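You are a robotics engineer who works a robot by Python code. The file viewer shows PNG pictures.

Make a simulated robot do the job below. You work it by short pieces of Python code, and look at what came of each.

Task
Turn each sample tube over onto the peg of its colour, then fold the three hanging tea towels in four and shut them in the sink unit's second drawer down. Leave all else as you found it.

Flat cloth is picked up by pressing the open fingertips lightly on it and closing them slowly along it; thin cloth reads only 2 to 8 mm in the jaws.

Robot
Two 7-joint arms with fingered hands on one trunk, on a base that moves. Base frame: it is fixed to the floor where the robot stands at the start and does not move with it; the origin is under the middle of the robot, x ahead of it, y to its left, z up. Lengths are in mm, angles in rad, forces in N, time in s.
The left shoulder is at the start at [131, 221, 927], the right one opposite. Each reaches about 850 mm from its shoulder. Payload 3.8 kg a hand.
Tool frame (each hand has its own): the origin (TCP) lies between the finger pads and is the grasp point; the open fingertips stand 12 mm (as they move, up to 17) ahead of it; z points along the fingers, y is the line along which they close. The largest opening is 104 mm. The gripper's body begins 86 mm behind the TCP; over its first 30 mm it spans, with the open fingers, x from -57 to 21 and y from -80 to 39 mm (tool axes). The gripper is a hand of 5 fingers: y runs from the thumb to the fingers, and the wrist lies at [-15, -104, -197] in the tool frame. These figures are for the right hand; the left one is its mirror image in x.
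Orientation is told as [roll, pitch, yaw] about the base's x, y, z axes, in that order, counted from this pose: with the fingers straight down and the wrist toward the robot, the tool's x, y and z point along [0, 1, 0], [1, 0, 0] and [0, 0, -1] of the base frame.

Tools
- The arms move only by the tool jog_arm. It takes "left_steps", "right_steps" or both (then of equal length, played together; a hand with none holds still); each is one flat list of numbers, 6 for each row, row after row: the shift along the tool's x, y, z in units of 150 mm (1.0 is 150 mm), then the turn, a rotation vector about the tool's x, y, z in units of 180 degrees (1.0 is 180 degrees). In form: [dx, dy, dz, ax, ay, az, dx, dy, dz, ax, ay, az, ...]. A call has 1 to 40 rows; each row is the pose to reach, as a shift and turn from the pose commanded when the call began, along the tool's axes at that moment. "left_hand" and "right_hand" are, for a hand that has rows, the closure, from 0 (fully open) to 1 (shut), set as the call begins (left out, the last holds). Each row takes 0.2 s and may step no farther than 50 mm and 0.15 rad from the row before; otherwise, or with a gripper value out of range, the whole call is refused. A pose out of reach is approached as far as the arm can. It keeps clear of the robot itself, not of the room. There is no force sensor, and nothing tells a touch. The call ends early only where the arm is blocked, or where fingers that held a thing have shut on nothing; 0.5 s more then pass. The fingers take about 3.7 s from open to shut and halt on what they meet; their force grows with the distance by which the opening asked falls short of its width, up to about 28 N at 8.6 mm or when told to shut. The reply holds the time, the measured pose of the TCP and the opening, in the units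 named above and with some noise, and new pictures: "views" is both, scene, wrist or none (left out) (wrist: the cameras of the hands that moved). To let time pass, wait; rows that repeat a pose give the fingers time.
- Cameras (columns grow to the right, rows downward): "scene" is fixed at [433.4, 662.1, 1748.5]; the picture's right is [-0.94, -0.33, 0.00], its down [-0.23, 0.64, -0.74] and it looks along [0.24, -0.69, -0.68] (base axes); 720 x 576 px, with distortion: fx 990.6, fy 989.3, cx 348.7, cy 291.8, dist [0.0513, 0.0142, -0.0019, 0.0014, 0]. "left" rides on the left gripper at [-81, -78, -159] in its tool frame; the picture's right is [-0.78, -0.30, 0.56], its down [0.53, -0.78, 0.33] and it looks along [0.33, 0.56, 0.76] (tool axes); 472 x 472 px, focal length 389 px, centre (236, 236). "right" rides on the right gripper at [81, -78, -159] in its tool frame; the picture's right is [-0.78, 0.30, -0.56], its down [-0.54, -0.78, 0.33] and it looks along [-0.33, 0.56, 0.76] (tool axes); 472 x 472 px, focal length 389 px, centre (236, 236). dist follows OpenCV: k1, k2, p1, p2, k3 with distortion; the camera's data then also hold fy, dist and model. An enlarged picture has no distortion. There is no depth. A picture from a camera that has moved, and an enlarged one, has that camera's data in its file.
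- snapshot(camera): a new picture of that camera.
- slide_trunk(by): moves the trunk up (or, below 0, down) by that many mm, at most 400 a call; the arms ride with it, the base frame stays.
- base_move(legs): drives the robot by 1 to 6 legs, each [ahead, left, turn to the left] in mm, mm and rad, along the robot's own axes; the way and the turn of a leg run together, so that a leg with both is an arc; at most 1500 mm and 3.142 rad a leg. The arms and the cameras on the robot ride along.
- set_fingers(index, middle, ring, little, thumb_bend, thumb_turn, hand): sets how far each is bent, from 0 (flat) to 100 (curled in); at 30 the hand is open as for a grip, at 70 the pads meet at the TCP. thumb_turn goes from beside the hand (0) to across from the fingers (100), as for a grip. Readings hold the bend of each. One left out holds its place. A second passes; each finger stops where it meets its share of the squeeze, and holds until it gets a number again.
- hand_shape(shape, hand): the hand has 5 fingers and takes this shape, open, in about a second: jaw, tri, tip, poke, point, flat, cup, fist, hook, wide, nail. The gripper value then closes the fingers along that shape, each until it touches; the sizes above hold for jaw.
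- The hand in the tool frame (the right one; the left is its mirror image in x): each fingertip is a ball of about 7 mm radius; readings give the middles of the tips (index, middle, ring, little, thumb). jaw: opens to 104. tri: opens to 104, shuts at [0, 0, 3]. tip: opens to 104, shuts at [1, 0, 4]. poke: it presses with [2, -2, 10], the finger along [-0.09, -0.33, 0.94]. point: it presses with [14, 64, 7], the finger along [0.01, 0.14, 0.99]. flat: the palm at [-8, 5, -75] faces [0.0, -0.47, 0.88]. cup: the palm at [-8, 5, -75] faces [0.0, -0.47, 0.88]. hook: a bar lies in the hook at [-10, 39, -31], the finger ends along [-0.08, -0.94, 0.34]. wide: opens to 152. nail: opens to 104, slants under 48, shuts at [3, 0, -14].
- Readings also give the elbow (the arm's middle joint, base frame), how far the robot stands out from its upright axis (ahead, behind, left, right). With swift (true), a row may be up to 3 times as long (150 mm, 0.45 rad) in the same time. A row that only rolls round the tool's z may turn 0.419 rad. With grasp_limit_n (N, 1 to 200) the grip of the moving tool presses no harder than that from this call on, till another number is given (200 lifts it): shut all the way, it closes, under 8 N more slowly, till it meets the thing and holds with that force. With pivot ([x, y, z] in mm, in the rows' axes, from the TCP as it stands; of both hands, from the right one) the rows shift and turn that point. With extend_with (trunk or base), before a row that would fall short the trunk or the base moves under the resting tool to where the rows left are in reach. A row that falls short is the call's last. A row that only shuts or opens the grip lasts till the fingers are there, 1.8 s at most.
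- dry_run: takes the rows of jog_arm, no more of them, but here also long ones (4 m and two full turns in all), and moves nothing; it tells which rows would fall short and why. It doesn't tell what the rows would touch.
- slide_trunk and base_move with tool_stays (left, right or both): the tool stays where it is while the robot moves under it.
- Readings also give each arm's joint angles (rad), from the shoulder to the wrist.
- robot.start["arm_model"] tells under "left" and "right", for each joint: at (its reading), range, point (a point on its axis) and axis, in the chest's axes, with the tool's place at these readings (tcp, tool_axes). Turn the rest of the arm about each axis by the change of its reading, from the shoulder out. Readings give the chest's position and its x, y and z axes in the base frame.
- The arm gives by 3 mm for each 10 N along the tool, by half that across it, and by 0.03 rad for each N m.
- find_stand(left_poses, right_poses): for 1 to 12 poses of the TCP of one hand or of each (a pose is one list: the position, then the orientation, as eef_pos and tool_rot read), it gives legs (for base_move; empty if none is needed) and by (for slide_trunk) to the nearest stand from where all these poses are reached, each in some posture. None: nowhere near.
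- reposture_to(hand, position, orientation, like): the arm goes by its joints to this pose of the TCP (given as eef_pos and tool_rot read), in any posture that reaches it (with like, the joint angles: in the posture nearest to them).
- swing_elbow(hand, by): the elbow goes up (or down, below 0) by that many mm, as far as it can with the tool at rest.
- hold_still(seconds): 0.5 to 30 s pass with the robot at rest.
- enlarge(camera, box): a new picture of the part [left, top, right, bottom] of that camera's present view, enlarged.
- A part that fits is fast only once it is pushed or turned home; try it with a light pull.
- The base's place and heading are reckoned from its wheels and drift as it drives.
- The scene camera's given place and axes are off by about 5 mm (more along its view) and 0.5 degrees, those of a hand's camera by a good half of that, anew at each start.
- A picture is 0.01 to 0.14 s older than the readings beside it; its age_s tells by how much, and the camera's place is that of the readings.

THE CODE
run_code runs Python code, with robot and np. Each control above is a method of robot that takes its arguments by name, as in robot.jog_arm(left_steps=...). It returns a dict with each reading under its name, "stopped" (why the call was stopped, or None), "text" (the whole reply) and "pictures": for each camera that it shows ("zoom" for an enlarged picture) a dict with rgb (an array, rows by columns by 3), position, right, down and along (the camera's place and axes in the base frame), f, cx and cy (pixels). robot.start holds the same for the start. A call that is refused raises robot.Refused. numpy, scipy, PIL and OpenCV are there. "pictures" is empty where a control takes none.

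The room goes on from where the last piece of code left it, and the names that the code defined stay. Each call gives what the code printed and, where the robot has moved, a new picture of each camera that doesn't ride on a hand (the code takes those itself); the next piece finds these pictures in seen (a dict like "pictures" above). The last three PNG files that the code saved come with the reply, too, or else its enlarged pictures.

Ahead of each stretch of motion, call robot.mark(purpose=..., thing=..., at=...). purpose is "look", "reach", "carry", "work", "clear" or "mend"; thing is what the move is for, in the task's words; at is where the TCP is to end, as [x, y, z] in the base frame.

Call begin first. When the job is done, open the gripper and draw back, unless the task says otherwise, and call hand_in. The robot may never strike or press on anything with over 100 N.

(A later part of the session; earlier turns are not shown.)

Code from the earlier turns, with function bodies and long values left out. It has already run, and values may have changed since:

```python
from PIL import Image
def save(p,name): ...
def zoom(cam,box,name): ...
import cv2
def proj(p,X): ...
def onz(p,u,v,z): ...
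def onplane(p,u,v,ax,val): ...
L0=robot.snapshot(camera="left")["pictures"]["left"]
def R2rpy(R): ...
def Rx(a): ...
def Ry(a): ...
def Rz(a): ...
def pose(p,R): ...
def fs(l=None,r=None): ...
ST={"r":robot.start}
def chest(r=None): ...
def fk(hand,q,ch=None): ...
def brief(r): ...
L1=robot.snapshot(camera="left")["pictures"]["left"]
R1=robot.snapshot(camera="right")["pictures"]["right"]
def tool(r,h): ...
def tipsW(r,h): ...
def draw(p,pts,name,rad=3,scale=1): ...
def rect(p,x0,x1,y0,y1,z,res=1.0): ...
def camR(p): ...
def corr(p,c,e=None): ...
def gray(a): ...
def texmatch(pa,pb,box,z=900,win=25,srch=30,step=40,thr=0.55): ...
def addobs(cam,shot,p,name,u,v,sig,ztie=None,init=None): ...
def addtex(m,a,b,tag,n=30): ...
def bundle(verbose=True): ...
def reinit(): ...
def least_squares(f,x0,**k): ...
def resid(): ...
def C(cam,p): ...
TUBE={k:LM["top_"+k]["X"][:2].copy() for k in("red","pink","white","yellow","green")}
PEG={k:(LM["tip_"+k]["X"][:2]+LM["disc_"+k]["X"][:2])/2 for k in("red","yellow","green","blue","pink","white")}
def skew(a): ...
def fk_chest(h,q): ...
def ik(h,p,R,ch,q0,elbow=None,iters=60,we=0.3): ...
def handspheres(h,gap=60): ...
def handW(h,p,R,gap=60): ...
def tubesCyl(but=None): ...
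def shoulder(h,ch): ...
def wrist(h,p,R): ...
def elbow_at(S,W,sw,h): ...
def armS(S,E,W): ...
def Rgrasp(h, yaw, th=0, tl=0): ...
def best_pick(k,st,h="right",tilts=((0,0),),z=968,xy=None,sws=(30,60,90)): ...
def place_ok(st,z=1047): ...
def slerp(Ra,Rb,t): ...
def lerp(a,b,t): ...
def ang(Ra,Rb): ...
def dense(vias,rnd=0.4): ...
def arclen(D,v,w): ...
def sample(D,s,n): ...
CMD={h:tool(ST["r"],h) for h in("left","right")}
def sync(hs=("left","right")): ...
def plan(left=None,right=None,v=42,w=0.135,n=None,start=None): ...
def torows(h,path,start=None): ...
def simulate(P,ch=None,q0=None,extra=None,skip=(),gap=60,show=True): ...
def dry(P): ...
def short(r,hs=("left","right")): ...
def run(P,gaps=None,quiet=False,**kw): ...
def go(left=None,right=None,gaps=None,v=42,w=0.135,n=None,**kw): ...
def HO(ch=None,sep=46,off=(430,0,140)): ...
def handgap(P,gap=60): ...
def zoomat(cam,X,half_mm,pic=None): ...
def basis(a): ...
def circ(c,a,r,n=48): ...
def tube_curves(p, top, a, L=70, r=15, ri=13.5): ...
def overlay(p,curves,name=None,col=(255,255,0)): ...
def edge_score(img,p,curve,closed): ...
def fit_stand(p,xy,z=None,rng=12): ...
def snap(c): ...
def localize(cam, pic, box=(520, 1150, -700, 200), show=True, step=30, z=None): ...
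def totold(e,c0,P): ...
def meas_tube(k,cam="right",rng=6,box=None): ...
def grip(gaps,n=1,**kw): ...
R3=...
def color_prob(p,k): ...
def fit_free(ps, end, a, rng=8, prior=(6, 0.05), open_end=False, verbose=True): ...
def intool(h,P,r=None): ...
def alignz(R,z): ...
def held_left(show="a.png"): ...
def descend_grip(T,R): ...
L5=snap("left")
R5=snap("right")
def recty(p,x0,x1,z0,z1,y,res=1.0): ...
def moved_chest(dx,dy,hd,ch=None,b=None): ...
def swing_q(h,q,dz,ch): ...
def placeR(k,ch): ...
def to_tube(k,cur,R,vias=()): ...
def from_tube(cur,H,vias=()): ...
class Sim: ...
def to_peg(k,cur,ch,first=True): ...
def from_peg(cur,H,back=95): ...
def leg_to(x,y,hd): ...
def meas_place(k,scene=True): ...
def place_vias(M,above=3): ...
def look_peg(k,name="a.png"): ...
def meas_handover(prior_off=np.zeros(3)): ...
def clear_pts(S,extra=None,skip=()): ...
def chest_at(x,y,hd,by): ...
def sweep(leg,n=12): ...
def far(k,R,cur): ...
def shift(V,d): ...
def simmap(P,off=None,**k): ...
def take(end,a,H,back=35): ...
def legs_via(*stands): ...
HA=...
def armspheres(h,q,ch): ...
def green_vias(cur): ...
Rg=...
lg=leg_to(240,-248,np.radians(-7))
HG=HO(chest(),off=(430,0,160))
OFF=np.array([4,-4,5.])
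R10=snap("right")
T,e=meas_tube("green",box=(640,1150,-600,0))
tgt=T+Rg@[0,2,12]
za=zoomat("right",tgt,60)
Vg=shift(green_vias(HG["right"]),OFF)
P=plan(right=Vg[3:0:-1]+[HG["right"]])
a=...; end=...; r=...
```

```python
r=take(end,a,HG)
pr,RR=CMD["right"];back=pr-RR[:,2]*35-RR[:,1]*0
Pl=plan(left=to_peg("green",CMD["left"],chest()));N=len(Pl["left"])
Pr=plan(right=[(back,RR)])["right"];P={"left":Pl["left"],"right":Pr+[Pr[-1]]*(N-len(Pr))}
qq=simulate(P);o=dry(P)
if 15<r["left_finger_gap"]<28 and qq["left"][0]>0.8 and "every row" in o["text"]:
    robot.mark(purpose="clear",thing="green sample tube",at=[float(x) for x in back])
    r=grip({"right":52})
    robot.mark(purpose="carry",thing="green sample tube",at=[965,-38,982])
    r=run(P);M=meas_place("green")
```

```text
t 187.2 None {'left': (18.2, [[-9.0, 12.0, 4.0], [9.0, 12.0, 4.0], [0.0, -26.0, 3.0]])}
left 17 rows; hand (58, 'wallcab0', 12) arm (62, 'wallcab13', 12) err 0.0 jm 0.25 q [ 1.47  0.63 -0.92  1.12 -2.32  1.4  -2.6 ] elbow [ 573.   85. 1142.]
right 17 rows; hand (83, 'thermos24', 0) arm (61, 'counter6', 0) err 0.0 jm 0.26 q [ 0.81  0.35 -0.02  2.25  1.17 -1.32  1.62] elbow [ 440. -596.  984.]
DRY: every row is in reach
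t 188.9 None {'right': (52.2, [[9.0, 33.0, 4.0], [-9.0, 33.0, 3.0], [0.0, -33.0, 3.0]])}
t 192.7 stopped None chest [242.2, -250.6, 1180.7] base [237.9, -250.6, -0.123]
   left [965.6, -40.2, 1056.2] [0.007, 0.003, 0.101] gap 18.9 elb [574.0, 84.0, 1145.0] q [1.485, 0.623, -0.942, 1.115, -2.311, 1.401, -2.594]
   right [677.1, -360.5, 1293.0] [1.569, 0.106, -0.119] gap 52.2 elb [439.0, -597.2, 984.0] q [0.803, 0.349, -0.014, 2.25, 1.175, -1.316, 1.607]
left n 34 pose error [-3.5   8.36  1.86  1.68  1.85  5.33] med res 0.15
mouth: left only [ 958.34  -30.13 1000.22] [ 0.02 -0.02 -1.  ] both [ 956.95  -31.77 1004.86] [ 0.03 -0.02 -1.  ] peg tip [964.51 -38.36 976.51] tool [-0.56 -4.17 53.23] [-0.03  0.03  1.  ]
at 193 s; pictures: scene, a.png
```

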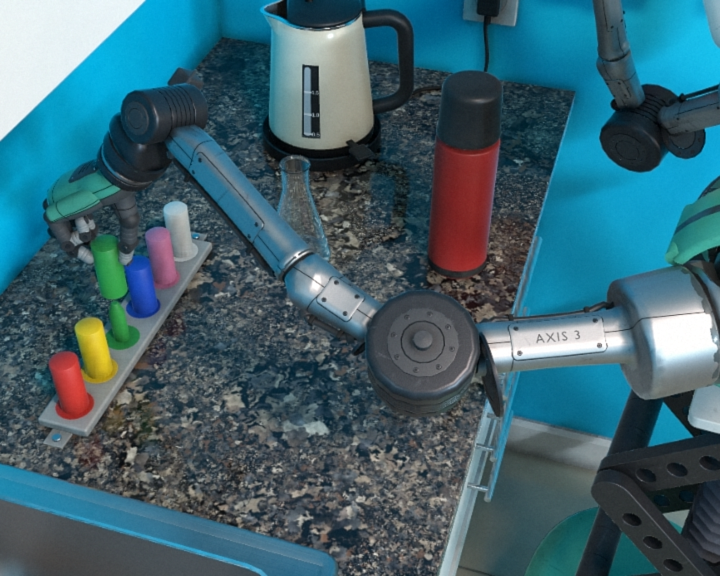

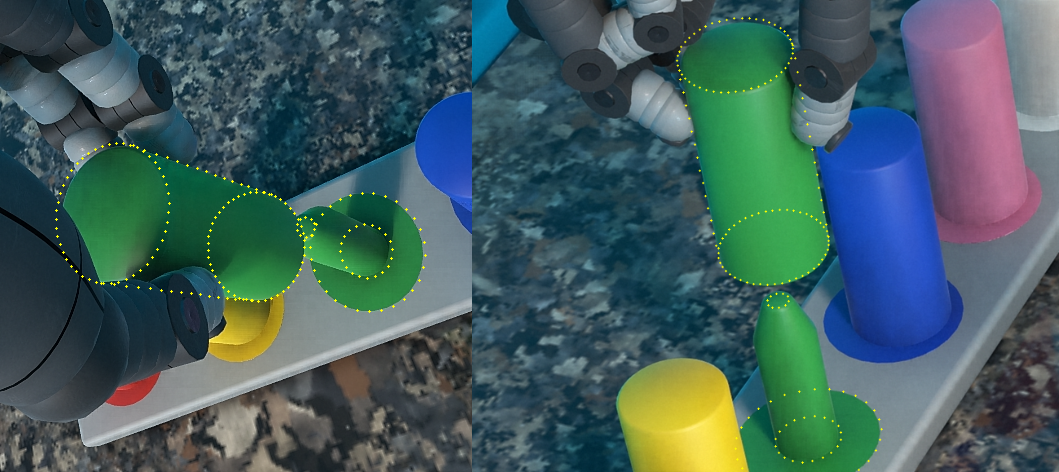

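```python
r=go(left=place_vias(M),v=13);look_peg("green")
zz=zoom("right",[0,150,330,472],"b.png")
```

```text
t 194.8 stopped None chest [242.0, -250.5, 1180.7] base [237.9, -250.6, -0.123]
   left [975.3, -50.5, 975.6] [0.028, 0.028, 0.102] gap 18.9 elb [575.1, 71.0, 1118.9] q [1.395, 0.576, -1.005, 1.038, -2.346, 1.274, -2.566]
b.png (472, 472, 3) {'position': array([ 588.8, -511. , 1382.4]), 'right': array([ 0.14, -0.58, -0.8 ]), 'down': array([-0.78,  0.43, -0.45]), 'along': array([ 0.6 ,  0.69, -0.39]), 'f': 557.0, 'cx': 337.6, 'cy': 134.4, 'age_s': 0.027}
at 195 s; pictures: scene, a.png, b.png
```

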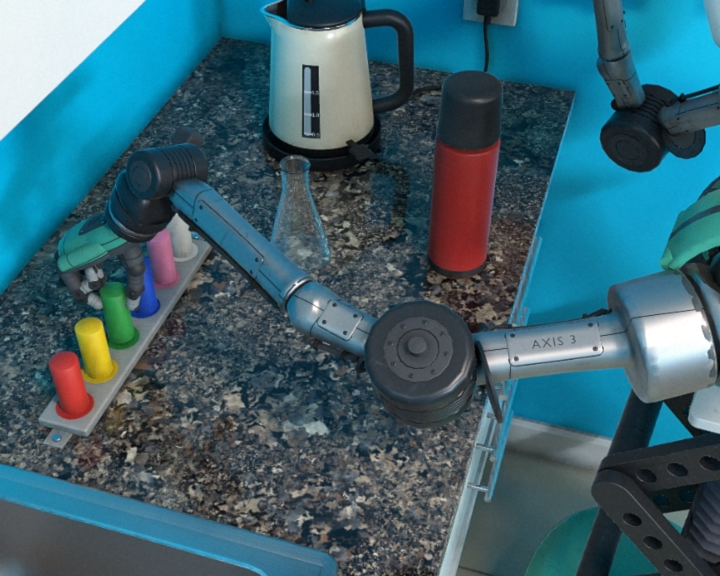

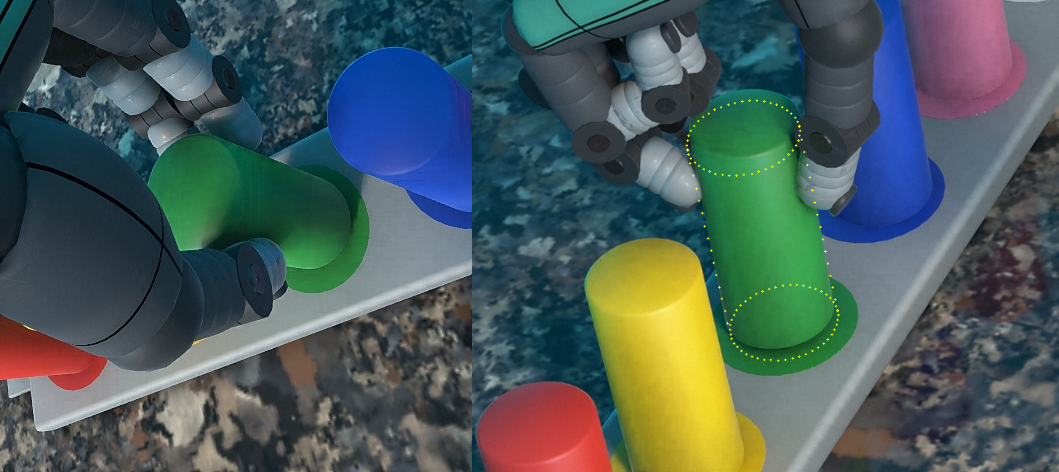

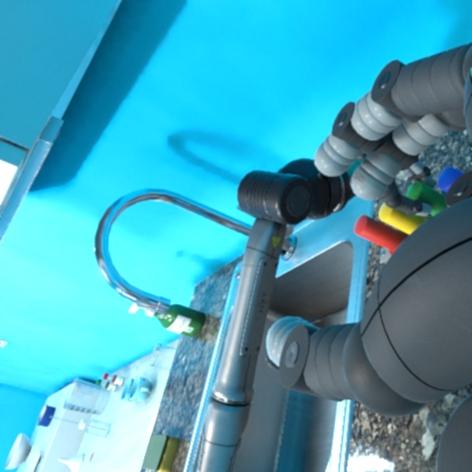

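```python
def rectx(p,y0,y1,z0,z1,x,res=1.0):
    ys=np.arange(y1,y0,-res);zs=np.arange(z1,z0,-res);Z,Y=np.meshgrid(zs,ys,indexing="ij")
    P=np.stack([np.full(Y.size,x),Y.ravel(),Z.ravel()],1);uv=proj(p,P).reshape(Y.shape+(2,)).astype(np.float32)
    uv[((P-np.array(p["position"]))@np.array(p["along"])<1).reshape(Y.shape)]=-10
    return cv2.remap(np.asarray(p["rgb"]).astype(np.uint8),uv[...,0],uv[...,1],cv2.INTER_CUBIC)
ims=[rectx(C(c,p),-800,1200,0,950,555,2.5) for c,p in(("right",R5),("right",R3),("left",L0),("left",L1),("right",R1),("left",L5))]
Image.fromarray(np.vstack([np.hstack(ims[i:i+2]) for i in(0,2,4)])).save("a.png")
Image.fromarray(np.hstack([cv2.resize(np.asarray(p["rgb"]).astype(np.uint8)[330:472,140:420],None,fx=3,fy=3,interpolation=cv2.INTER_CUBIC) for p in(R5,R3)])).save("b.png")
```

```text
at 195 s; pictures: a.png, b.png
```

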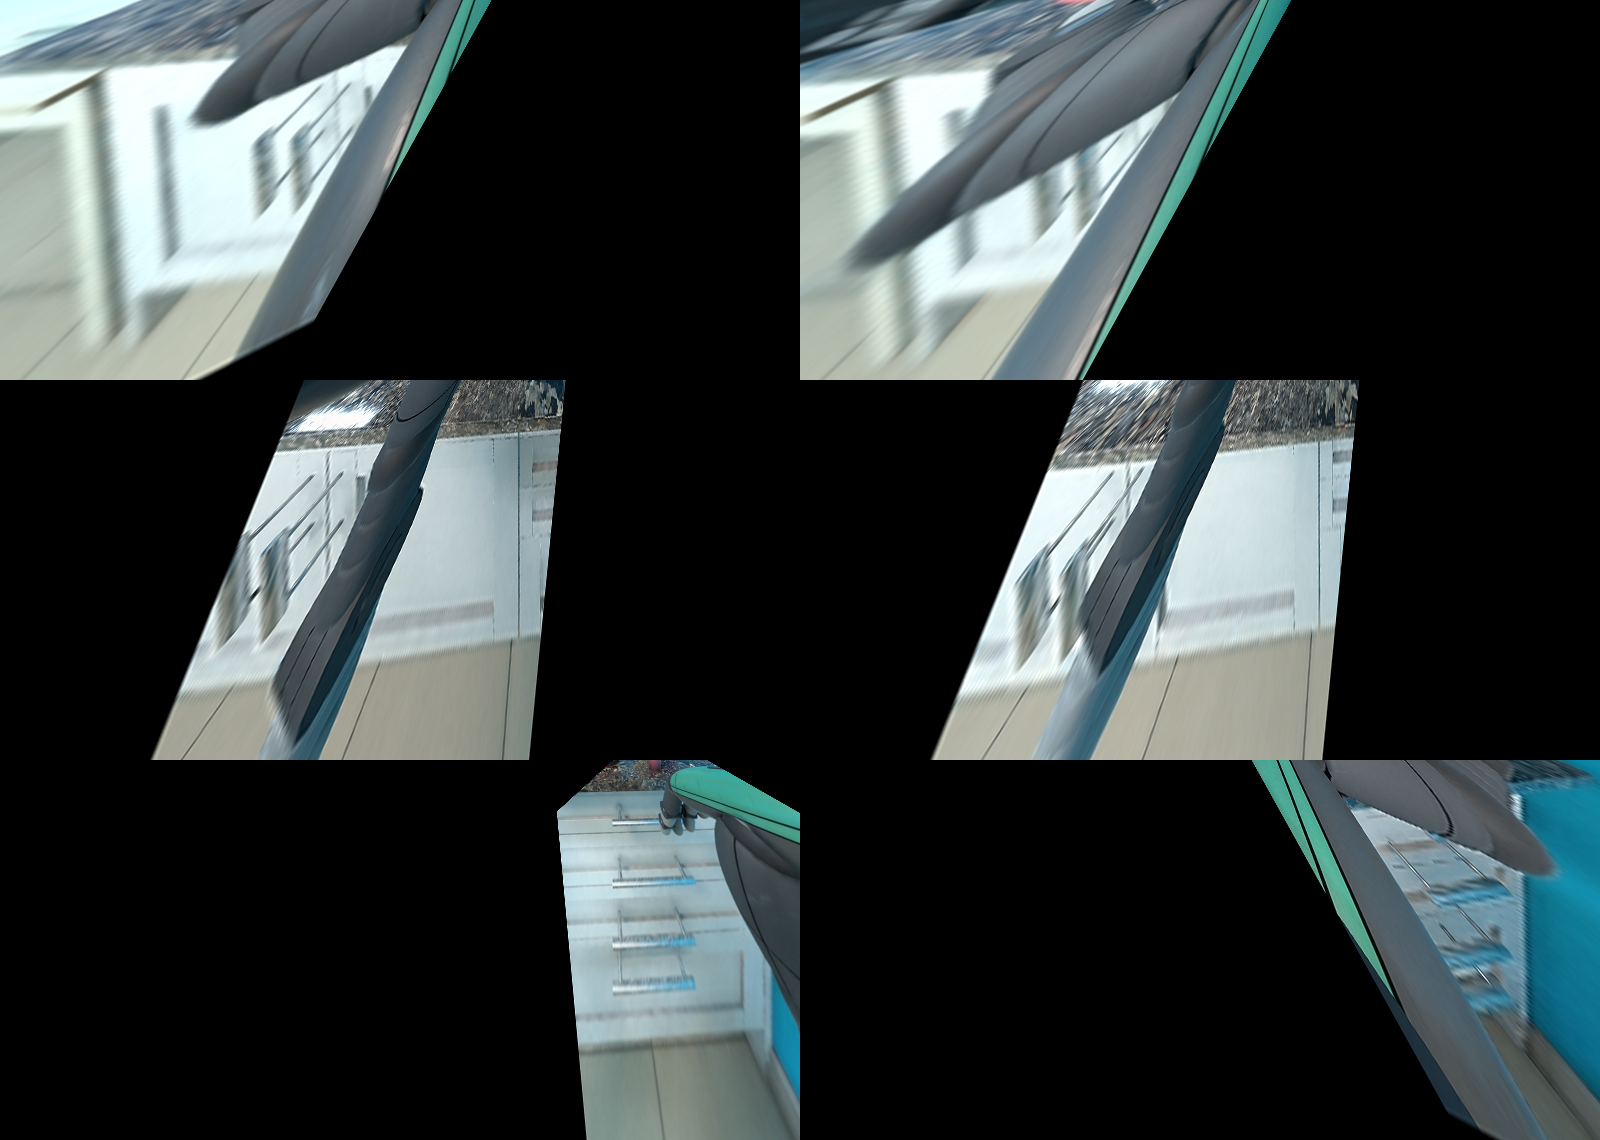

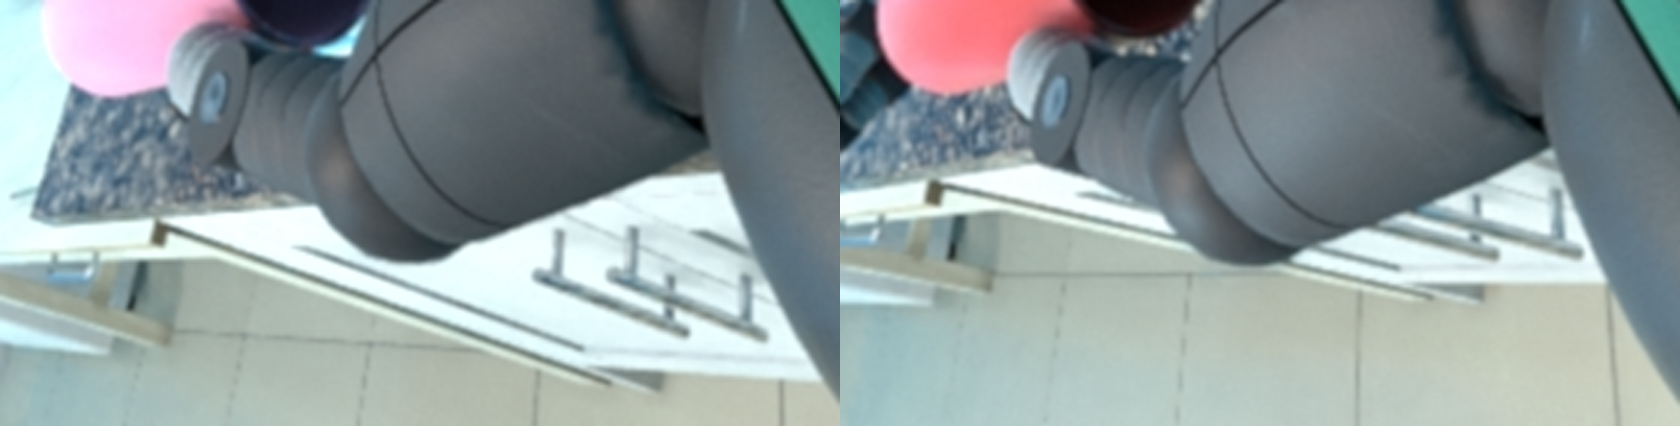

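```python
Sx=C("scene",robot.snapshot(camera="scene")["pictures"]["scene"]);zz=zoom("scene",[480,330,720,576],"a.png")
b=np.array(ST["r"]["robot x, y, heading"])
for z in(150,250,350): print("dome",z,(onz(Sx,530,570,z)[:2]-b[:2]),(onz(Sx,600,512,z)[:2]-b[:2]))
for y in(-100,-150,-200): print("link",y,onplane(Sx,592,490,1,y)-[b[0],b[1],0])
def Rpalm(h,hd=0,down=0,splay=0):
    # palm up: thumb on top; tool z along heading hd, pitched down by `down`; splay turns z inward about the closing line
    R=np.array([[0,-1,0],[0,0,-1],[1,0,0]],float).T
    s=-1 if h=="right" else 1
    return Rz(np.radians(hd))@Ry(np.radians(down))@R@Ry(s*np.radians(splay))
print(Rpalm("right",0,0,20))
ch=chest_at(0,0,0,210)
for h,q0 in(("right",[0.803,0.349,-0.014,2.25,1.175,-1.316,1.607]),("left",[0.82,1.148,-0.22,2.224,-1.422,0.681,-1.56])):
    s=Sim(ch,{h:np.array(q0)});sg=1 if h=="left" else -1
    for tag,p,R in(("palm",[520,sg*110,1200],Rpalm(h,0,0,10)),("low",[520,sg*100,930],Rpalm(h,0,0,10)),("down45",[480,sg*100,900],Rpalm(h,0,45,10))):
        s.go(tag,**{h:[(p,R)]},but="all",skip=("counter","thermos"))
```

```text
a.png (579, 720, 3) {'position': array([ 433.4,  662.1, 1748.5]), 'right': array([-0.94, -0.33,  0.  ]), 'down': array([-0.23,  0.64, -0.74]), 'along': array([ 0.24, -0.69, -0.68]), 'f': 2336.8, 'cx': -156.4, 'cy': -90.3, 'age_s': 0.034}
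dome 150 [ 219.82 -145.17] [ 118.62 -314.51]
dome 250 [218.36 -79.09] [ 123.49 -237.84]
dome 350 [216.9 -13. ] [ 128.36 -161.16]
link -100 [163.25 150.6  792.99]
link -150 [161.06 100.6  730.17]
link -200 [158.87  50.6  667.35]
[[ 0.34  0.    0.94]
 [-0.94  0.    0.34]
 [ 0.   -1.    0.  ]]
palm: right 16 rows; hand (322, 'wallcab14', 0) arm (336, 'towels6', 0) err 39.7 jm 0.03 q [ 0.8  -0.37 -0.18  2.26 -0.32 -1.98  2.97] elbow [ 237. -110.  986.]
low: right 8 rows; hand (284, 'flask315', 5) arm (427, 'towels0', 0) err 16.0 jm 0.03 q [-0.07 -0.3  -0.23  2.22 -0.22 -1.17  2.97] elbow [  23. -129.  898.]
down45: right 8 rows; hand (289, 'flask315', 0) arm (378, 'flask13', 7) err 94.3 jm 0.03 q [ 0.38 -0.37 -0.08  1.99 -0.33 -1.98  2.97] elbow [ 145. -113.  923.]
palm: left 16 rows; hand (312, 'wallcab28', 15) arm (438, 'wallcab13', 0) err 1.5 jm 0.03 q [ 1.14  0.51 -0.57  2.26 -2.51  1.9   0.77] elbow [ 282.  349. 1062.]
low: left 8 rows; hand (322, 'wallcab28', 0) arm (452, 'wallcab13', 0) err 39.6 jm 0.03 q [ 1.5   0.87 -1.86  2.22 -2.83  1.16  1.59] elbow [ 249.  426. 1130.]
down45: left 8 rows; hand (404, 'flask321', 0) arm (442, 'wallcab13', 7) err 0.0 jm 0.04 q [ 1.66  0.8  -1.73  1.98 -1.73  1.24  1.1 ] elbow [ 268.  410. 1167.]
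at 195 s; pictures: a.png
```

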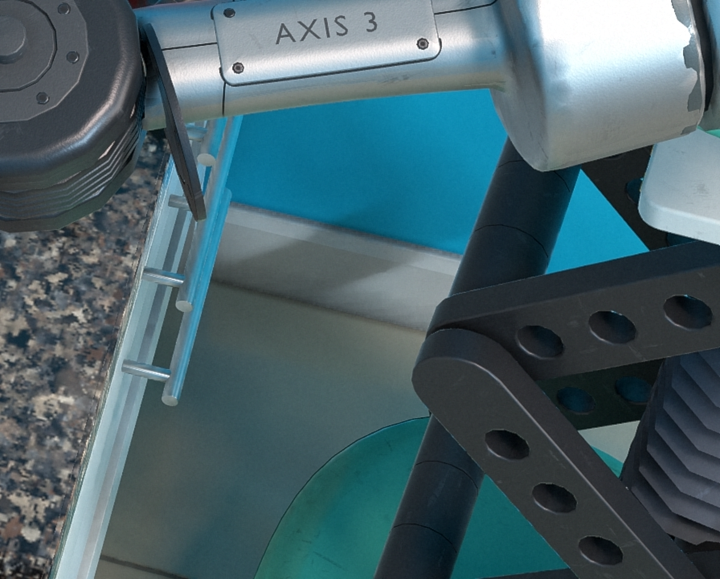

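```python
def solve(h,p,R,ch,sw,seed=None):
    S=shoulder(h,ch);W=wrist(h,p,R)
    if np.linalg.norm(W-S)>620: return None,999
    E=elbow_at(S,W,np.radians(sw),h);best=None
    for q0 in ([seed] if seed is not None else [[1.1,.7,-.8,1.8,-2.0,1.2,0.8],[.6,.6,-.4,1.8,-2.2,.8,1.2]]):
        q,e=ik(h,p,R,ch,q0,elbow=E,iters=80,we=.6)
        if best is None or e<best[1]-.5: best=(q,e)
    return best
def show(tag,h,p,R,ch,sws=(30,55,80)):
    for sw in sws:
        q,e=solve(h,p,R,ch,sw)
        if q is None: print(tag,h,"far");return
        print(tag,h,sw,q,"err",round(e),"elb",fk(h,q,ch)[2][3].round(0),clear_pts(armspheres(h,q,ch)))
ch=chest_at(215,-130,np.radians(-60),210)
show("rail","left",[625,-722,1383],Rpalm("left",-80,-40,0),ch);show("rail","right",[460,-722,1383],Rpalm("right",-70,-40,0),ch)
ch=chest_at(60,230,np.radians(-45),210)
for y,z in((-170,1170),(90,935)):
    show("lay","left",[715,y,z],Rpalm("left",-90,45,0),ch,(55,));show("lay","right",[540,y,z],Rpalm("right",-90,45,0),ch,(55,))
show("side","left",[515,55,910],Rpalm("left",0,0,0),ch);show("side","right",[515,-115,910],Rpalm("right",0,0,0),ch)
ch=chest_at(-20,-330,0,210)
for x,z in((400,870),(380,630)):
    show("drawer","left",[x,-240,z],Rpalm("left",0,50,0),ch,(40,70));show("drawer","right",[x,-410,z],Rpalm("right",0,50,0),ch,(40,70))
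```

```text
rail left 30 [ 1.32  0.16 -0.47  1.46 -2.81  0.88  0.31] err 0 elb [ 597. -284. 1098.] (-67, 'thermos6')
rail left 55 [ 1.51  0.4  -0.84  1.46 -2.71  0.78  0.66] err 0 elb [ 648. -250. 1149.] (-40, 'thermos6')
rail left 80 [ 1.81  0.55 -1.29  1.46 -2.65  0.65  1.04] err 0 elb [ 670. -218. 1219.] (13, 'thermos6')
rail right 30 [ 1.9   0.46 -1.36  1.71 -2.83  1.46  1.31] err 47 elb [  88. -561. 1242.] (69, 'towels6')
rail right 55 [ 1.9   0.47 -1.37  1.71 -2.83  1.46  1.31] err 46 elb [  87. -561. 1242.] (69, 'towels6')
rail right 80 [ 1.97  0.47 -1.44  1.71 -2.83  1.45  1.36] err 21 elb [  83. -558. 1258.] (72, 'towels6')
lay left far
lay right far
lay left 55 [ 0.86  0.91 -0.45  1.49 -2.02  1.78 -0.55] err 0 elb [ 510.  408. 1056.] (76, 'counter6')
lay right far
side left 30 [ 1.18  0.63 -1.6   2.1  -2.83  1.98  2.11] err 45 elb [ 509.  305. 1054.] (74, 'counter6')
side left 55 [ 1.19  0.63 -1.61  2.1  -2.83  1.98  2.11] err 44 elb [ 509.  304. 1055.] (75, 'counter6')
side left 80 [ 1.31  0.62 -1.73  2.1  -2.74  1.98  2.2 ] err 27 elb [ 517.  294. 1080.] (99, 'counter6')
side right 30 [ 0.57  0.25 -0.75  1.77 -2.67  0.99  0.05] err 0 elb [  0. -99. 928.] (201, 'counter13')
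side right 55 [ 0.87  0.47 -1.11  1.77 -2.58  0.83  0.4 ] err 0 elb [  -2. -173.  988.] (201, 'counter13')
side right 80 [ 1.26  0.55 -1.56  1.77 -2.58  0.66  0.79] err 0 elb [  15. -218. 1069.] (201, 'counter13')
drawer left 40 [ 0.71  0.47 -0.84  2.06 -2.36  1.98  1.06] err 9 elb [192.   4. 964.] (200, 'thermos13')
drawer left 70 [ 1.14  0.68 -1.28  2.06 -2.02  1.69  1.29] err 0 elb [ 238.   52. 1057.] (200, 'thermos13')
drawer right 40 [ 0.72  0.45 -0.86  2.04 -2.36  1.98  1.08] err 9 elb [ 197. -657.  964.] (38, 'rwall6')
drawer right 70 [ 1.15  0.65 -1.3   2.04 -2.02  1.69  1.31] err 0 elb [ 244. -704. 1057.] (-9, 'rwall6')
drawer left 40 [ 0.41  0.42 -0.99  1.6  -2.7   1.41  0.9 ] err 0 elb [122. -12. 917.] (166, 'counter13')
drawer left 70 [ 0.84  0.54 -1.53  1.6  -2.39  1.21  1.21] err 0 elb [201.  17. 979.] (166, 'counter13')
drawer right 40 [ 0.43  0.4  -1.01  1.59 -2.69  1.41  0.93] err 0 elb [ 127. -642.  917.] (53, 'rwall6')
drawer right 70 [ 0.85  0.52 -1.55  1.59 -2.38  1.21  1.22] err 0 elb [ 206. -669.  979.] (26, 'rwall6')
at 195 s; pictures: none, as the robot has not moved
```

```python
def Rt(hd,down,yaw=0):
    # palm-up tool: closing line in the vertical plane of heading hd; yaw>0 turns z to the left about the closing line
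    return Rpalm("right",hd,down,yaw)
def initq(ch,poses,sws):
    seeds={"left":[1.1,.7,-.8,1.8,-2.0,1.2,0.8],"right":[1.1,.7,-.8,1.8,0.8,-1.2,-2.2]};q={}
    for h in poses:
        q[h],e=solve(h,*poses[h],ch,sws[h],seeds[h])
    return q
def restand(s,ch):
    s.ch=ch;s.cur={h:fk(h,s.q[h],ch)[:2] for h in s.q};print("  stand:",{h:(s.cur[h][0].round(0),clear_pts(armspheres(h,s.q[h],ch)),clear_pts(handW(h,*s.cur[h],20))) for h in s.q})
BY=330
ch=chest_at(215,-150,np.radians(-50),BY)
Rl_,Rr_=Rt(-90,-35,12),Rt(-90,-35,28)
pre={"left":(np.array([600,-570,1330.]),Rl_),"right":(np.array([410,-570,1330.]),Rr_)}
for swl,swr in((65,50),):
    s=Sim(ch,initq(ch,pre,{"left":swl,"right":swr}));print(s.q)
    s.go("rail",left=[([630,-722,1383],Rl_)],right=[([455,-722,1383],Rr_)],but="all",skip=("towels","rwall"))
    Rl_,Rr_=Rt(-90,20,12),Rt(-90,20,28)
    s.go("off",left=[([600,-560,1480],Rl_)],right=[([425,-560,1480],Rr_)],but="all")
    restand(s,chest_at(215,330,np.radians(-45),BY))
    Rl_,Rr_=Rt(-90,50,12),Rt(-90,50,28)
    s.go("lay0",left=[([710,-150,1170],Rl_)],right=[([535,-150,1170],Rr_)],but="all")
    s.go("lay1",left=[([710,105,935],Rl_)],right=[([535,105,935],Rr_)],but="all")
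    s.go("up",left=[([620,160,1030],Rt(-45,30,0))],right=[([470,60,1030],Rt(-45,30,10))],but="all")
    restand(s,chest_at(-30,0,0,BY))
    s.go("side",left=[([515,55,910],Rt(0,0,-8))],right=[([515,-115,910],Rt(0,0,8))],but="all",skip=("counter",))
    s.go("lift",left=[([430,55,1000],Rt(0,45,-8))],right=[([430,-115,1000],Rt(0,45,8))],but="all",skip=("counter",))
    restand(s,chest_at(-30,-240,0,BY))
    s.go("d0",left=[([400,-240,860],Rt(0,50,-8))],right=[([400,-410,860],Rt(0,50,8))],but="all",skip=("counter",))
    s.go("d1",left=[([480,-240,740],Rt(0,50,-8)),([380,-240,630],Rt(0,50,-8))],right=[([480,-410,740],Rt(0,50,8)),([380,-410,630],Rt(0,50,8))],but="all",skip=("counter",))
```

```text
{'left': array([ 1.02,  0.71, -0.94,  2.09, -2.83,  0.78,  1.05]), 'right': array([ 0.85,  0.43, -0.96,  2.41, -0.51, -1.95, -2.48])}
rail: left 6 rows; hand (98, 'thermos2', 0) arm (37, 'thermos6', 5) err 0.0 jm 0.04 q [ 1.35  0.29 -1.04  1.36 -2.73  0.59  0.85] elbow [ 622. -201. 1246.]
right 6 rows; hand (243, 'thermos4', 0) arm (256, 'thermos13', 0) err 0.0 jm 0.1 q [ 0.99  0.48 -0.7   2.   -0.22 -1.55 -2.53] elbow [ 116. -560. 1167.]
off: left 9 rows; hand (-47, 'towels21', 0) arm (51, 'thermos6', 0) err 0.0 jm 0.21 q [ 1.99  0.3  -1.04  1.22 -1.75  1.8   0.39] elbow [ 611. -180. 1424.]
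right 9 rows; hand (-47, 'towels15', 0) arm (42, 'towels6', 4) err 61.2 jm 0.03 q [ 2.12  0.5  -1.12  1.67  1.51 -1.98 -1.73] elbow [ 113. -555. 1447.]
  stand: {'left': (array([ 634.,  -45., 1480.]), (118, 'wallcab6'), (99, 'wallcab2')), 'right': (array([ 460.,  -60., 1480.]), (393, 'wallcab13'), (301, 'wallcab24'))}
lay0: left 10 rows; hand (45, 'wallcab2', 6) arm (116, 'wallcab6', 1) err 35.8 jm 0.21 q [ 1.67 -0.11 -1.36  0.46 -1.9   1.66 -0.11] elbow [ 544.  229. 1330.]
right 10 rows; hand (115, 'thermos28', 9) arm (267, 'thermos13', 9) err 0.0 jm 0.05 q [ 1.52  0.65 -1.26  1.59  1.47 -1.46 -1.75] elbow [ 138. -125. 1291.]
lay1: left 10 rows; hand (-13, 'counter21', 9) arm (135, 'wallcab13', 0) err 1659.7 jm 0.03 q [ 2.94 -0.37 -0.03  0.06 -1.    1.98 -2.97] elbow [ 332.  375. 1573.]
right 10 rows; hand (-12, 'counter15', 9) arm (203, 'counter13', 9) err 0.0 jm 0.57 q [ 1.15  0.34 -1.63  1.87  0.83 -1.23 -1.04] elbow [ 205.  -69. 1177.]
up: left 7 rows; hand (-6, 'counter21', 0) arm (361, 'counter0', 0) err 1636.7 jm 0.03 q [ 2.94 -0.37 -0.07  0.06 -1.23  1.98 -2.97] elbow [ 332.  374. 1572.]
right 7 rows; hand (-5, 'counter15', 0) arm (211, 'counter13', 0) err 0.0 jm 0.23 q [ 1.43  0.58 -1.72  2.28  0.9  -1.41 -1.5 ] elbow [ 157. -116. 1255.]
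  stand: {'left': (array([  -4., -125., 1711.]), (611, 'counter0'), (527, 'towels22')), 'right': (array([ 341.,  -11., 1030.]), (273, 'towels6'), (210, 'counter15'))}
side: left 25 rows; hand (304, 'thermos24', 22) arm (649, 'towels13', 13) err 1684.9 jm 0.03 q [ 2.94 -0.37 -0.46  0.06 -1.59  1.89 -2.97] elbow [  23.  103. 1568.]
right 25 rows; hand (172, 'thermos15', 24) arm (241, 'towels6', 14) err 0.0 jm 0.23 q [ 1.18  0.68 -1.94  1.74 -0.04 -0.92 -1.34] elbow [ 208. -382. 1193.]
lift: left 8 rows; hand (307, 'thermos24', 0) arm (649, 'towels13', 0) err 1661.4 jm 0.03 q [ 2.94 -0.37 -0.36  0.06 -1.57  1.97 -2.97] elbow [  23.  106. 1569.]
right 8 rows; hand (176, 'thermos15', 0) arm (221, 'towels6', 5) err 0.0 jm 0.53 q [ 1.62  0.79 -1.85  1.95  1.4  -1.16 -2.03] elbow [ 214. -408. 1298.]
  stand: {'left': (array([ 114., -378., 1684.]), (411, 'towels13'), (282, 'towels13')), 'right': (array([ 430., -355., 1000.]), (-18, 'towels6'), (129, 'counter28'))}
d0: left 23 rows; hand (160, 'thermos28', 22) arm (411, 'towels13', 0) err 1527.4 jm 0.03 q [ 2.94 -0.37 -0.13  0.06 -1.57  1.97 -2.97] elbow [  21. -128. 1572.]
right 23 rows; hand (121, 'thermos28', 0) arm (-29, 'towels6', 14) err 0.0 jm 0.56 q [ 1.39  0.83 -1.99  1.81  1.28 -0.94 -2.15] elbow [ 198. -659. 1247.]
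d1: left 8 rows; hand (104, 'thermos28', 3) arm (415, 'towels13', 0) err 1732.3 jm 0.03 q [ 2.94 -0.37 -0.08  0.06 -1.56  1.97 -2.97] elbow [  21. -127. 1572.]
right 8 rows; hand (110, 'thermos28', 3) arm (-20, 'towels6', 0) err 0.0 jm 0.52 q [ 0.91  0.42 -2.04  1.02  1.32 -0.53 -2.36] elbow [ 195. -556. 1116.]
at 195 s; pictures: none, as the robot has not moved
```

```python
robot.mark(purpose="clear",thing="green sample tube",at=[975,-50,1096])
r=grip({"left":58})
r=robot.slide_trunk(by=120);short(r);sync()
zs=zoomat("scene",[965,-66,950],175);save(zs,"a.png")
def jpath(h,q0,q1,ch,n=9):
    return [fk(h,np.array(q0)*(1-t)+np.array(q1)*t,ch)[:2] for t in np.linspace(0,1,n+1)[1:]]
stR=(215,-170,np.radians(-52))
chR=moved_chest(*stR)
Rl_,Rr_=Rt(-90,-30,12),Rt(-90,-30,28)
pre={"left":(np.array([600,-560,1345.]),Rl_),"right":(np.array([405,-560,1345.]),Rr_)}
qpre=initq(chR,pre,{"left":75,"right":65});print(qpre,{h:fk(h,qpre[h],chR)[2][3].round(0) for h in qpre})
P=plan(left=jpath("left",ST["r"]["left_joint angles"],qpre["left"],chest()),w=.145);print(np.array([p[0] for p in P["left"]]).round(0)[::3])
qq=simulate(P,extra={"pegs%d"%i:(*v,15,992) for i,v in enumerate(PEG.values())});o=dry(P)
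print(handgap({"left":P["left"],"right":[CMD["right"]]*len(P["left"])}))
```

```text
t 196.6 None {'left': (57.6, [[-9.0, 35.0, 4.0], [7.0, 36.0, 4.0], [1.0, -36.0, 3.0]])}
t 198.6 stopped None chest [216.8, -247.5, 1302.1] base [237.9, -250.6, -0.123]
   left [976.0, -50.1, 1094.2] [0.03, 0.028, 0.101] gap 57.6 elb [563.1, 50.0, 1279.1] q [1.484, 0.504, -1.333, 0.803, -2.108, 1.114, -2.581]
   right [678.2, -360.9, 1411.8] [1.567, 0.107, -0.119] gap 52.2 elb [405.9, -624.1, 1122.9] q [0.737, 0.468, -0.096, 2.161, 1.237, -1.169, 1.583]
{'left': array([ 1.25,  0.93, -1.09,  2.22, -2.72,  0.84,  1.15]), 'right': array([ 1.05,  0.34, -1.04,  2.42, -0.33, -1.98, -2.4 ])} {'left': array([ 689.,  -62., 1249.]), 'right': array([ 149., -563., 1168.])}
[[ 977.  -58. 1098.]
 [ 980. -103. 1121.]
 [ 976. -146. 1156.]
 [ 960. -182. 1197.]
 [ 933. -209. 1241.]
 [ 895. -229. 1283.]
 [ 847. -243. 1317.]
 [ 794. -253. 1342.]]
left 23 rows; hand (62, 'wallcab2', 16) arm (74, 'wallcab11', 0) err 0.0 jm 0.16 q [ 0.75  0.57 -0.54  2.22 -2.7   1.04  0.64] elbow [ 487.   89. 1130.]
DRY: every row is in reach
(90, 22)
at 199 s; pictures: scene, a.png
```

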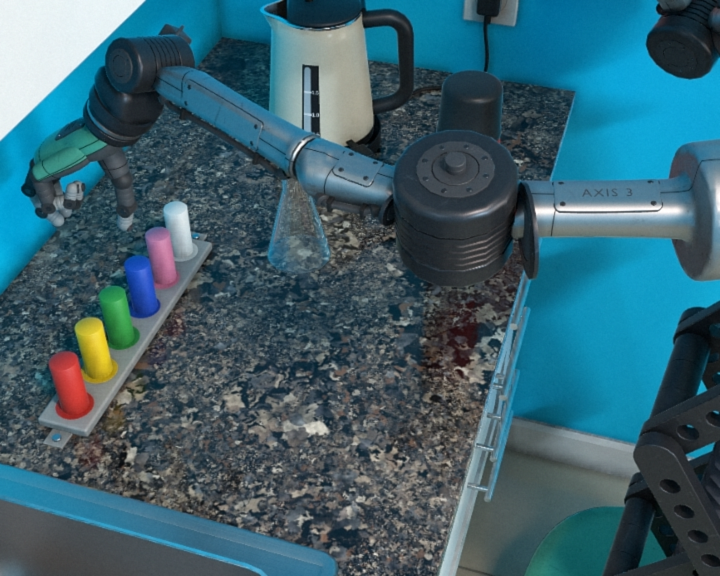

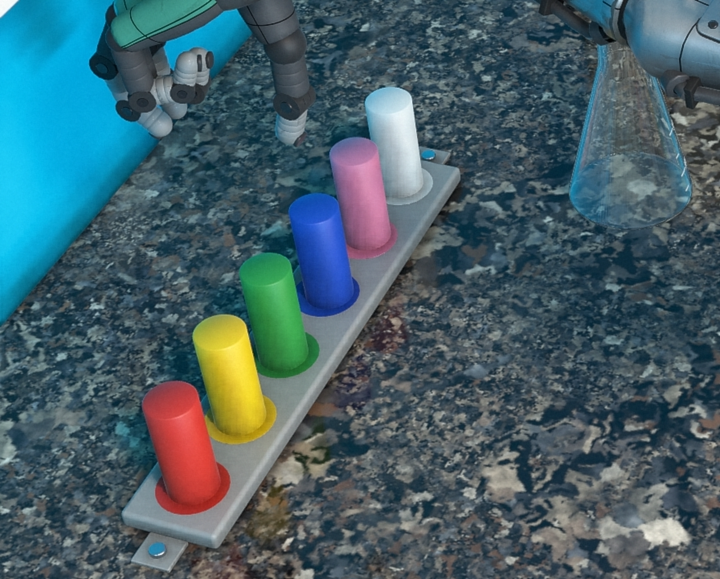

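```python
stR=(232,-130,np.radians(-75));chR=chest_at(*stR,395)
Rl_,Rr_=Rt(-90,-30,4),Rt(-90,-30,20)
pre={"left":(np.array([618,-580,1335.]),Rl_),"right":(np.array([425,-580,1335.]),Rr_)}
for swl,swr in((85,55),(95,70)):
    qpre=initq(chR,pre,{"left":swl,"right":swr});print(qpre,{h:(fk(h,qpre[h],chR)[2][3].round(0),clear_pts(armspheres(h,qpre[h],chR))) for h in qpre})
    s=Sim(chR,qpre)
    s.go("rail",left=[([630,-722,1383],Rl_)],right=[([455,-722,1383],Rr_)],but="all",skip=("towels","rwall"))
    A,B=Rt(-90,0,4),Rt(-90,0,20)
    s.go("off",left=[([630,-560,1470],A)],right=[([455,-560,1470],B)],but="all",skip=("towels",))
    restand(s,chest_at(232,340,np.radians(-75),395))
    A,B=Rt(-90,45,4),Rt(-90,45,20)
    s.go("lay0",left=[([710,-150,1170],A)],right=[([535,-150,1170],B)],but="all")
    s.go("lay1",left=[([710,105,945],A)],right=[([535,105,945],B)],but="all")
```

```text
{'left': array([ 0.46,  1.37, -0.54,  2.31, -2.83,  0.64,  1.34]), 'right': array([ 0.99,  0.14, -1.25,  1.99, -0.37, -1.69, -2.14])} {'left': (array([ 737.,  -64., 1314.]), (52, 'wallcab6')), 'right': (array([  75., -443., 1213.]), (187, 'towels6'))}
rail: left 6 rows; hand (118, 'thermos2', 0) arm (63, 'thermos6', 5) err 0.0 jm 0.07 q [ 0.96  0.86 -0.75  1.75 -2.71  0.67  0.77] elbow [ 697. -205. 1267.]
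right 6 rows; hand (229, 'thermos1', 0) arm (234, 'thermos13', 0) err 0.0 jm 0.35 q [ 1.17  0.08 -1.08  1.54 -0.19 -1.33 -2.2 ] elbow [  96. -463. 1263.]
off: left 6 rows; hand (29, 'rwall18', 0) arm (81, 'thermos6', 0) err 0.0 jm 0.25 q [ 1.36  1.14 -0.65  2.02 -1.87  1.5   0.55] elbow [ 734. -152. 1361.]
right 6 rows; hand (27, 'rwall15', 0) arm (230, 'rwall6', 5) err 14.4 jm 0.03 q [ 1.62 -0.08 -0.99  1.65  0.63 -1.98 -1.99] elbow [ 142. -465. 1396.]
  stand: {'left': (array([ 630.,  -90., 1470.]), (6, 'wallcab6'), (67, 'wallcab2')), 'right': (array([ 456.,  -90., 1470.]), (360, 'wallcab13'), (302, 'wallcab24'))}
lay0: left 9 rows; hand (19, 'wallcab2', 5) arm (8, 'wallcab6', 0) err 0.0 jm 0.32 q [ 1.24  0.83 -1.01  1.33 -1.94  1.68  0.16] elbow [ 695.  236. 1312.]
right 9 rows; hand (117, 'thermos28', 8) arm (272, 'thermos13', 8) err 0.0 jm 0.04 q [ 1.26 -0.27 -0.95  0.9   0.86 -1.58 -2.15] elbow [ 190.   40. 1299.]
lay1: left 10 rows; hand (-4, 'counter18', 9) arm (14, 'wallcab6', 9) err 0.0 jm 0.34 q [ 0.54  1.55 -1.2   2.02 -2.04  0.89  0.43] elbow [ 737.  435. 1344.]
right 10 rows; hand (-5, 'counter15', 9) arm (209, 'counter13', 9) err 0.0 jm 0.14 q [ 0.67 -0.21 -1.45  1.37  0.48 -1.4  -1.62] elbow [ 155.  125. 1150.]
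{'left': array([ 1.77,  1.46, -1.91,  2.32, -2.83,  0.65,  1.64]), 'right': array([ 1.22,  0.19, -1.42,  1.99, -0.18, -1.75, -1.94])} {'left': (array([ 742.,  -68., 1369.]), (21, 'wallcab6')), 'right': (array([  67., -472., 1269.]), (158, 'towels6'))}
rail: left 6 rows; hand (102, 'thermos2', 0) arm (30, 'wallcab6', 0) err 5.8 jm 0.03 q [ 1.51  1.03 -1.46  1.75 -2.83  0.55  1.29] elbow [ 721. -194. 1358.]
right 6 rows; hand (229, 'thermos1', 0) arm (234, 'thermos13', 0) err 0.0 jm 0.3 q [ 1.34  0.15 -1.28  1.54 -0.04 -1.35 -2.03] elbow [  81. -480. 1308.]
off: left 6 rows; hand (29, 'rwall18', 0) arm (49, 'wallcab6', 5) err 0.0 jm 0.18 q [ 2.06  1.29 -1.45  2.02 -1.69  1.25  0.61] elbow [ 737. -106. 1421.]
right 6 rows; hand (27, 'rwall15', 0) arm (214, 'rwall6', 0) err 0.7 jm 0.03 q [ 1.62 -0.08 -1.    1.65  0.63 -1.98 -1.99] elbow [ 142. -465. 1397.]
  stand: {'left': (array([ 630.,  -90., 1470.]), (-7, 'wallcab6'), (67, 'wallcab2')), 'right': (array([ 455.,  -90., 1470.]), (360, 'wallcab13'), (303, 'wallcab24'))}
lay0: left 9 rows; hand (19, 'wallcab2', 5) arm (-7, 'wallcab6', 0) err 0.0 jm 0.5 q [ 1.72  0.9  -1.74  1.33 -1.55  1.41  0.21] elbow [ 704.  243. 1391.]
right 9 rows; hand (117, 'thermos28', 8) arm (272, 'thermos13', 8) err 0.0 jm 0.04 q [ 1.26 -0.27 -0.96  0.9   0.86 -1.58 -2.15] elbow [ 189.   40. 1299.]
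lay1: left 10 rows; hand (-4, 'counter18', 9) arm (2, 'wallcab6', 3) err 0.0 jm 0.49 q [ 1.38  1.55 -2.05  2.02 -2.03  0.87  0.44] elbow [ 738.  432. 1348.]
right 10 rows; hand (-5, 'counter15', 9) arm (209, 'counter13', 9) err 0.0 jm 0.15 q [ 0.67 -0.21 -1.45  1.37  0.49 -1.4  -1.62] elbow [ 155.  125. 1150.]
at 199 s; pictures: none, as the robot has not moved
```

```python
def handspheres(h,gap=60):
    g=gap/2+7;s=[(-15,-104,-197,42),(-15,-71,-153,40),(81,-78,-159,33),(45,-75,-155,25)]
    for x in(-38,-17,3): s+=[(x,-40,-115,22),(x,-15,-95,22),(x,15,-70,20)]
    for x in(9,-9): s+=[(x,30+g*.3,-42,10),(x,14+g*.72,-13,9),(x,g,4,7.5)]
    s+=[(-29,14,-34,10),(-27,-6,-36,9),(-25,-7,-55,8),(-46,8,-45,10),(-41,-8,-46,9),(-36,-8,-62,8)]
    s+=[(0,-52,-85,20),(0,-35-g*.42,-52,14),(0,-17-g*.73,-18,10),(0,-g,3,8)]
    s=np.array(s,float)
    if h=="left": s[:,0]*=-1
    return s
stR=(232,-140,np.radians(-66));chR=moved_chest(*stR)
Rl_,Rr_=Rt(-90,-30,4),Rt(-90,-30,20)
pre={"left":(np.array([618,-585,1335.]),Rl_),"right":(np.array([425,-585,1335.]),Rr_)}
qpre=initq(chR,pre,{"left":85,"right":65});print(qpre,{h:(fk(h,qpre[h],chR)[2][3].round(0),clear_pts(armspheres(h,qpre[h],chR))) for h in qpre})
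s=Sim(chR,qpre)
s.go("rail",left=[([630,-722,1383],Rl_)],right=[([455,-722,1383],Rr_)],but="all",skip=("towels","rwall"))
A,B=Rt(-90,-10,4),Rt(-90,-10,20)
s.go("off",left=[([630,-560,1450],A)],right=[([455,-560,1450],B)],but="all",skip=("towels","rwall"))
def jcheck(h,q0,q1,ch,other=None,extra=None):
    m=[]
    for t in np.linspace(0,1,25):
        q=np.array(q0)*(1-t)+np.array(q1)*t;p,R=fk(h,q,ch)[:2];Hs=handW(h,p,R)
        g=999 if other is None else (np.linalg.norm(Hs[:,None,:3]-other[None,:,:3],axis=2)-Hs[:,3][:,None]-other[:,3][None]).min()
        m.append((clear_pts(Hs,extra),clear_pts(armspheres(h,q,ch),extra),round(g)))
    print(h,"joint path: hand",min(a[0] for a in m),"arm",min(a[1] for a in m),"other hand",min(a[2] for a in m))
PEGC={"pegs%d"%i:(*v,15,992) for i,v in enumerate(PEG.values())}
jcheck("left",ST["r"]["left_joint angles"],qpre["left"],chest(),handW("right",*CMD["right"]),PEGC)
jcheck("right",ST["r"]["right_joint angles"],qpre["right"],chR,handW("left",*pre["left"]))
keep=ST["r"];t=dict(keep);t["left_joint angles"]=list(qpre["left"]);ST["r"]=t;print(sweep(leg_to(*stR),7));ST["r"]=keep
```

```text
{'left': array([ 1.43,  1.23, -1.32,  2.21, -2.76,  0.65,  1.24]), 'right': array([ 1.22,  0.26, -1.2 ,  2.12, -0.18, -1.92, -2.12])} {'left': (array([ 735.,  -70., 1289.]), (74, 'wallcab6')), 'right': (array([ 105., -516., 1206.]), (114, 'towels6'))}
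rail: left 5 rows; hand (123, 'thermos0', 0) arm (82, 'wallcab6', 0) err 0.0 jm 0.13 q [ 1.6   0.79 -1.37  1.63 -2.54  0.58  1.01] elbow [ 705. -195. 1309.]
right 5 rows; hand (231, 'thermos0', 0) arm (235, 'thermos13', 0) err 0.0 jm 0.13 q [ 1.33  0.28 -1.06  1.71 -0.04 -1.54 -2.21] elbow [ 103. -526. 1240.]
off: left 6 rows; hand (210, 'thermos0', 0) arm (46, 'wallcab6', 5) err 0.0 jm 0.41 q [ 1.97  1.13 -1.32  1.98 -1.76  1.1   0.63] elbow [ 728.  -88. 1363.]
right 6 rows; hand (284, 'thermos0', 0) arm (289, 'thermos13', 0) err 10.3 jm 0.03 q [ 1.89  0.15 -1.18  1.78  0.8  -1.98 -1.82] elbow [ 135. -506. 1400.]
left joint path: hand (-15, 'wallcab2') arm (55, 'wallcab13') other hand 196
right joint path: hand (61, 'towels13') arm (103, 'towels13') other hand 89
[(238, -251, -7, (7, 'towels6')), (229, -234, -17, (0, 'towels6')), (223, -215, -27, (7, 'towels6')), (220, -196, -37, (26, 'towels6')), (221, -177, -46, (56, 'towels0')), (225, -158, -56, (65, 'towels12')), (232, -140, -66, (61, 'towels13'))]
at 199 s; pictures: none, as the robot has not moved
```

```python
chG=chest();pG,RG=fk("left",qpre["left"],chG)[:2];print(pG)
for d in([-20,-80,-10],[-40,-110,-20],[0,-120,-20]):
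    q,e=solve("left",pG+d,RG,chG,85,qpre["left"]);print(d,q,e)
    jcheck("left",ST["r"]["left_joint angles"],q,chG,handW("right",*CMD["right"]),PEGC)
    print("  at R",fk("left",q,chR)[0],fk("left",q,chR)[2][3]);jcheck("right",ST["r"]["right_joint angles"],qpre["right"],chR,handW("left",*fk("left",q,chR)[:2]))
```

```text
[ 818.23 -149.41 1335.  ]
[-20, -80, -10] [ 1.45  0.99 -1.37  2.23 -2.83  0.89  1.36] 32.89320631106803
left joint path: hand (59, 'wallcab2') arm (72, 'wallcab11') other hand 135
  at R [ 537.25 -609.09 1312.81] [ 725.17 -140.2  1281.63]
right joint path: hand (61, 'towels13') arm (103, 'towels13') other hand 7
[-40, -110, -20] [ 1.47  0.9  -1.43  2.26 -2.83  1.    1.42] 66.98109396986555
left joint path: hand (73, 'wallcab0') arm (73, 'wallcab11') other hand 126
  at R [ 499.04 -605.73 1289.02] [ 717.46 -164.85 1280.52]
right joint path: hand (61, 'towels13') arm (103, 'towels13') other hand -19
[0, -120, -20] [ 1.48  0.83 -1.43  2.1  -2.83  0.92  1.4 ] 60.4999366729224
left joint path: hand (73, 'wallcab0') arm (73, 'wallcab11') other hand 125
  at R [ 511.5  -645.74 1292.3 ] [ 709.67 -184.31 1280.22]
right joint path: hand (61, 'towels13') arm (103, 'towels13') other hand -19
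at 199 s; pictures: none, as the robot has not moved
```

```python
Hc=HO(chest(),off=(430,0,60));wl=(Hc["left"][0]-Hc["left"][1][:,2]*130,Hc["left"][1])
P=plan(left=[(np.array([830,-90,1210.]),slerp(CMD["left"][1],wl[1],.45)),wl]);qq=simulate(P,extra=PEGC);o=dry(P)
keep=ST["r"];t=dict(keep);t["left_joint angles"]=list(qq["left"]);ST["r"]=t
lgs=legs_via((228,-165,np.radians(-14)),stR);print(lgs,sweep(lgs[0],4));ST["r"]=keep
jcheck("right",keep["right_joint angles"],qpre["right"],chR,handW("left",*fk("left",qq["left"],chR)[:2]))
jcheck("left",qq["left"],qpre["left"],chR,handW("right",*pre["right"]))
```

```text
left 14 rows; hand (14, 'wallcab0', 3) arm (18, 'wallcab13', 3) err 0.0 jm 0.07 q [ 1.04  1.68 -0.92  2.27 -0.07  0.32 -2.94] elbow [ 320.  258. 1321.]
DRY: every row is in reach
[[-25.383207984714957, 82.40255417712137, -0.12134609527920615], [-13.462825722824144, 22.486082096866774, -0.9075712110370514]] [(238, -251, -7, (7, 'towels6')), (233, -222, -9, (29, 'towels6')), (230, -194, -12, (51, 'towels6')), (228, -165, -14, (75, 'towels6'))]
right joint path: hand (61, 'towels13') arm (103, 'towels13') other hand 87
left joint path: hand (85, 'towels18') arm (50, 'wallcab6') other hand 62
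at 199 s; pictures: scene
```

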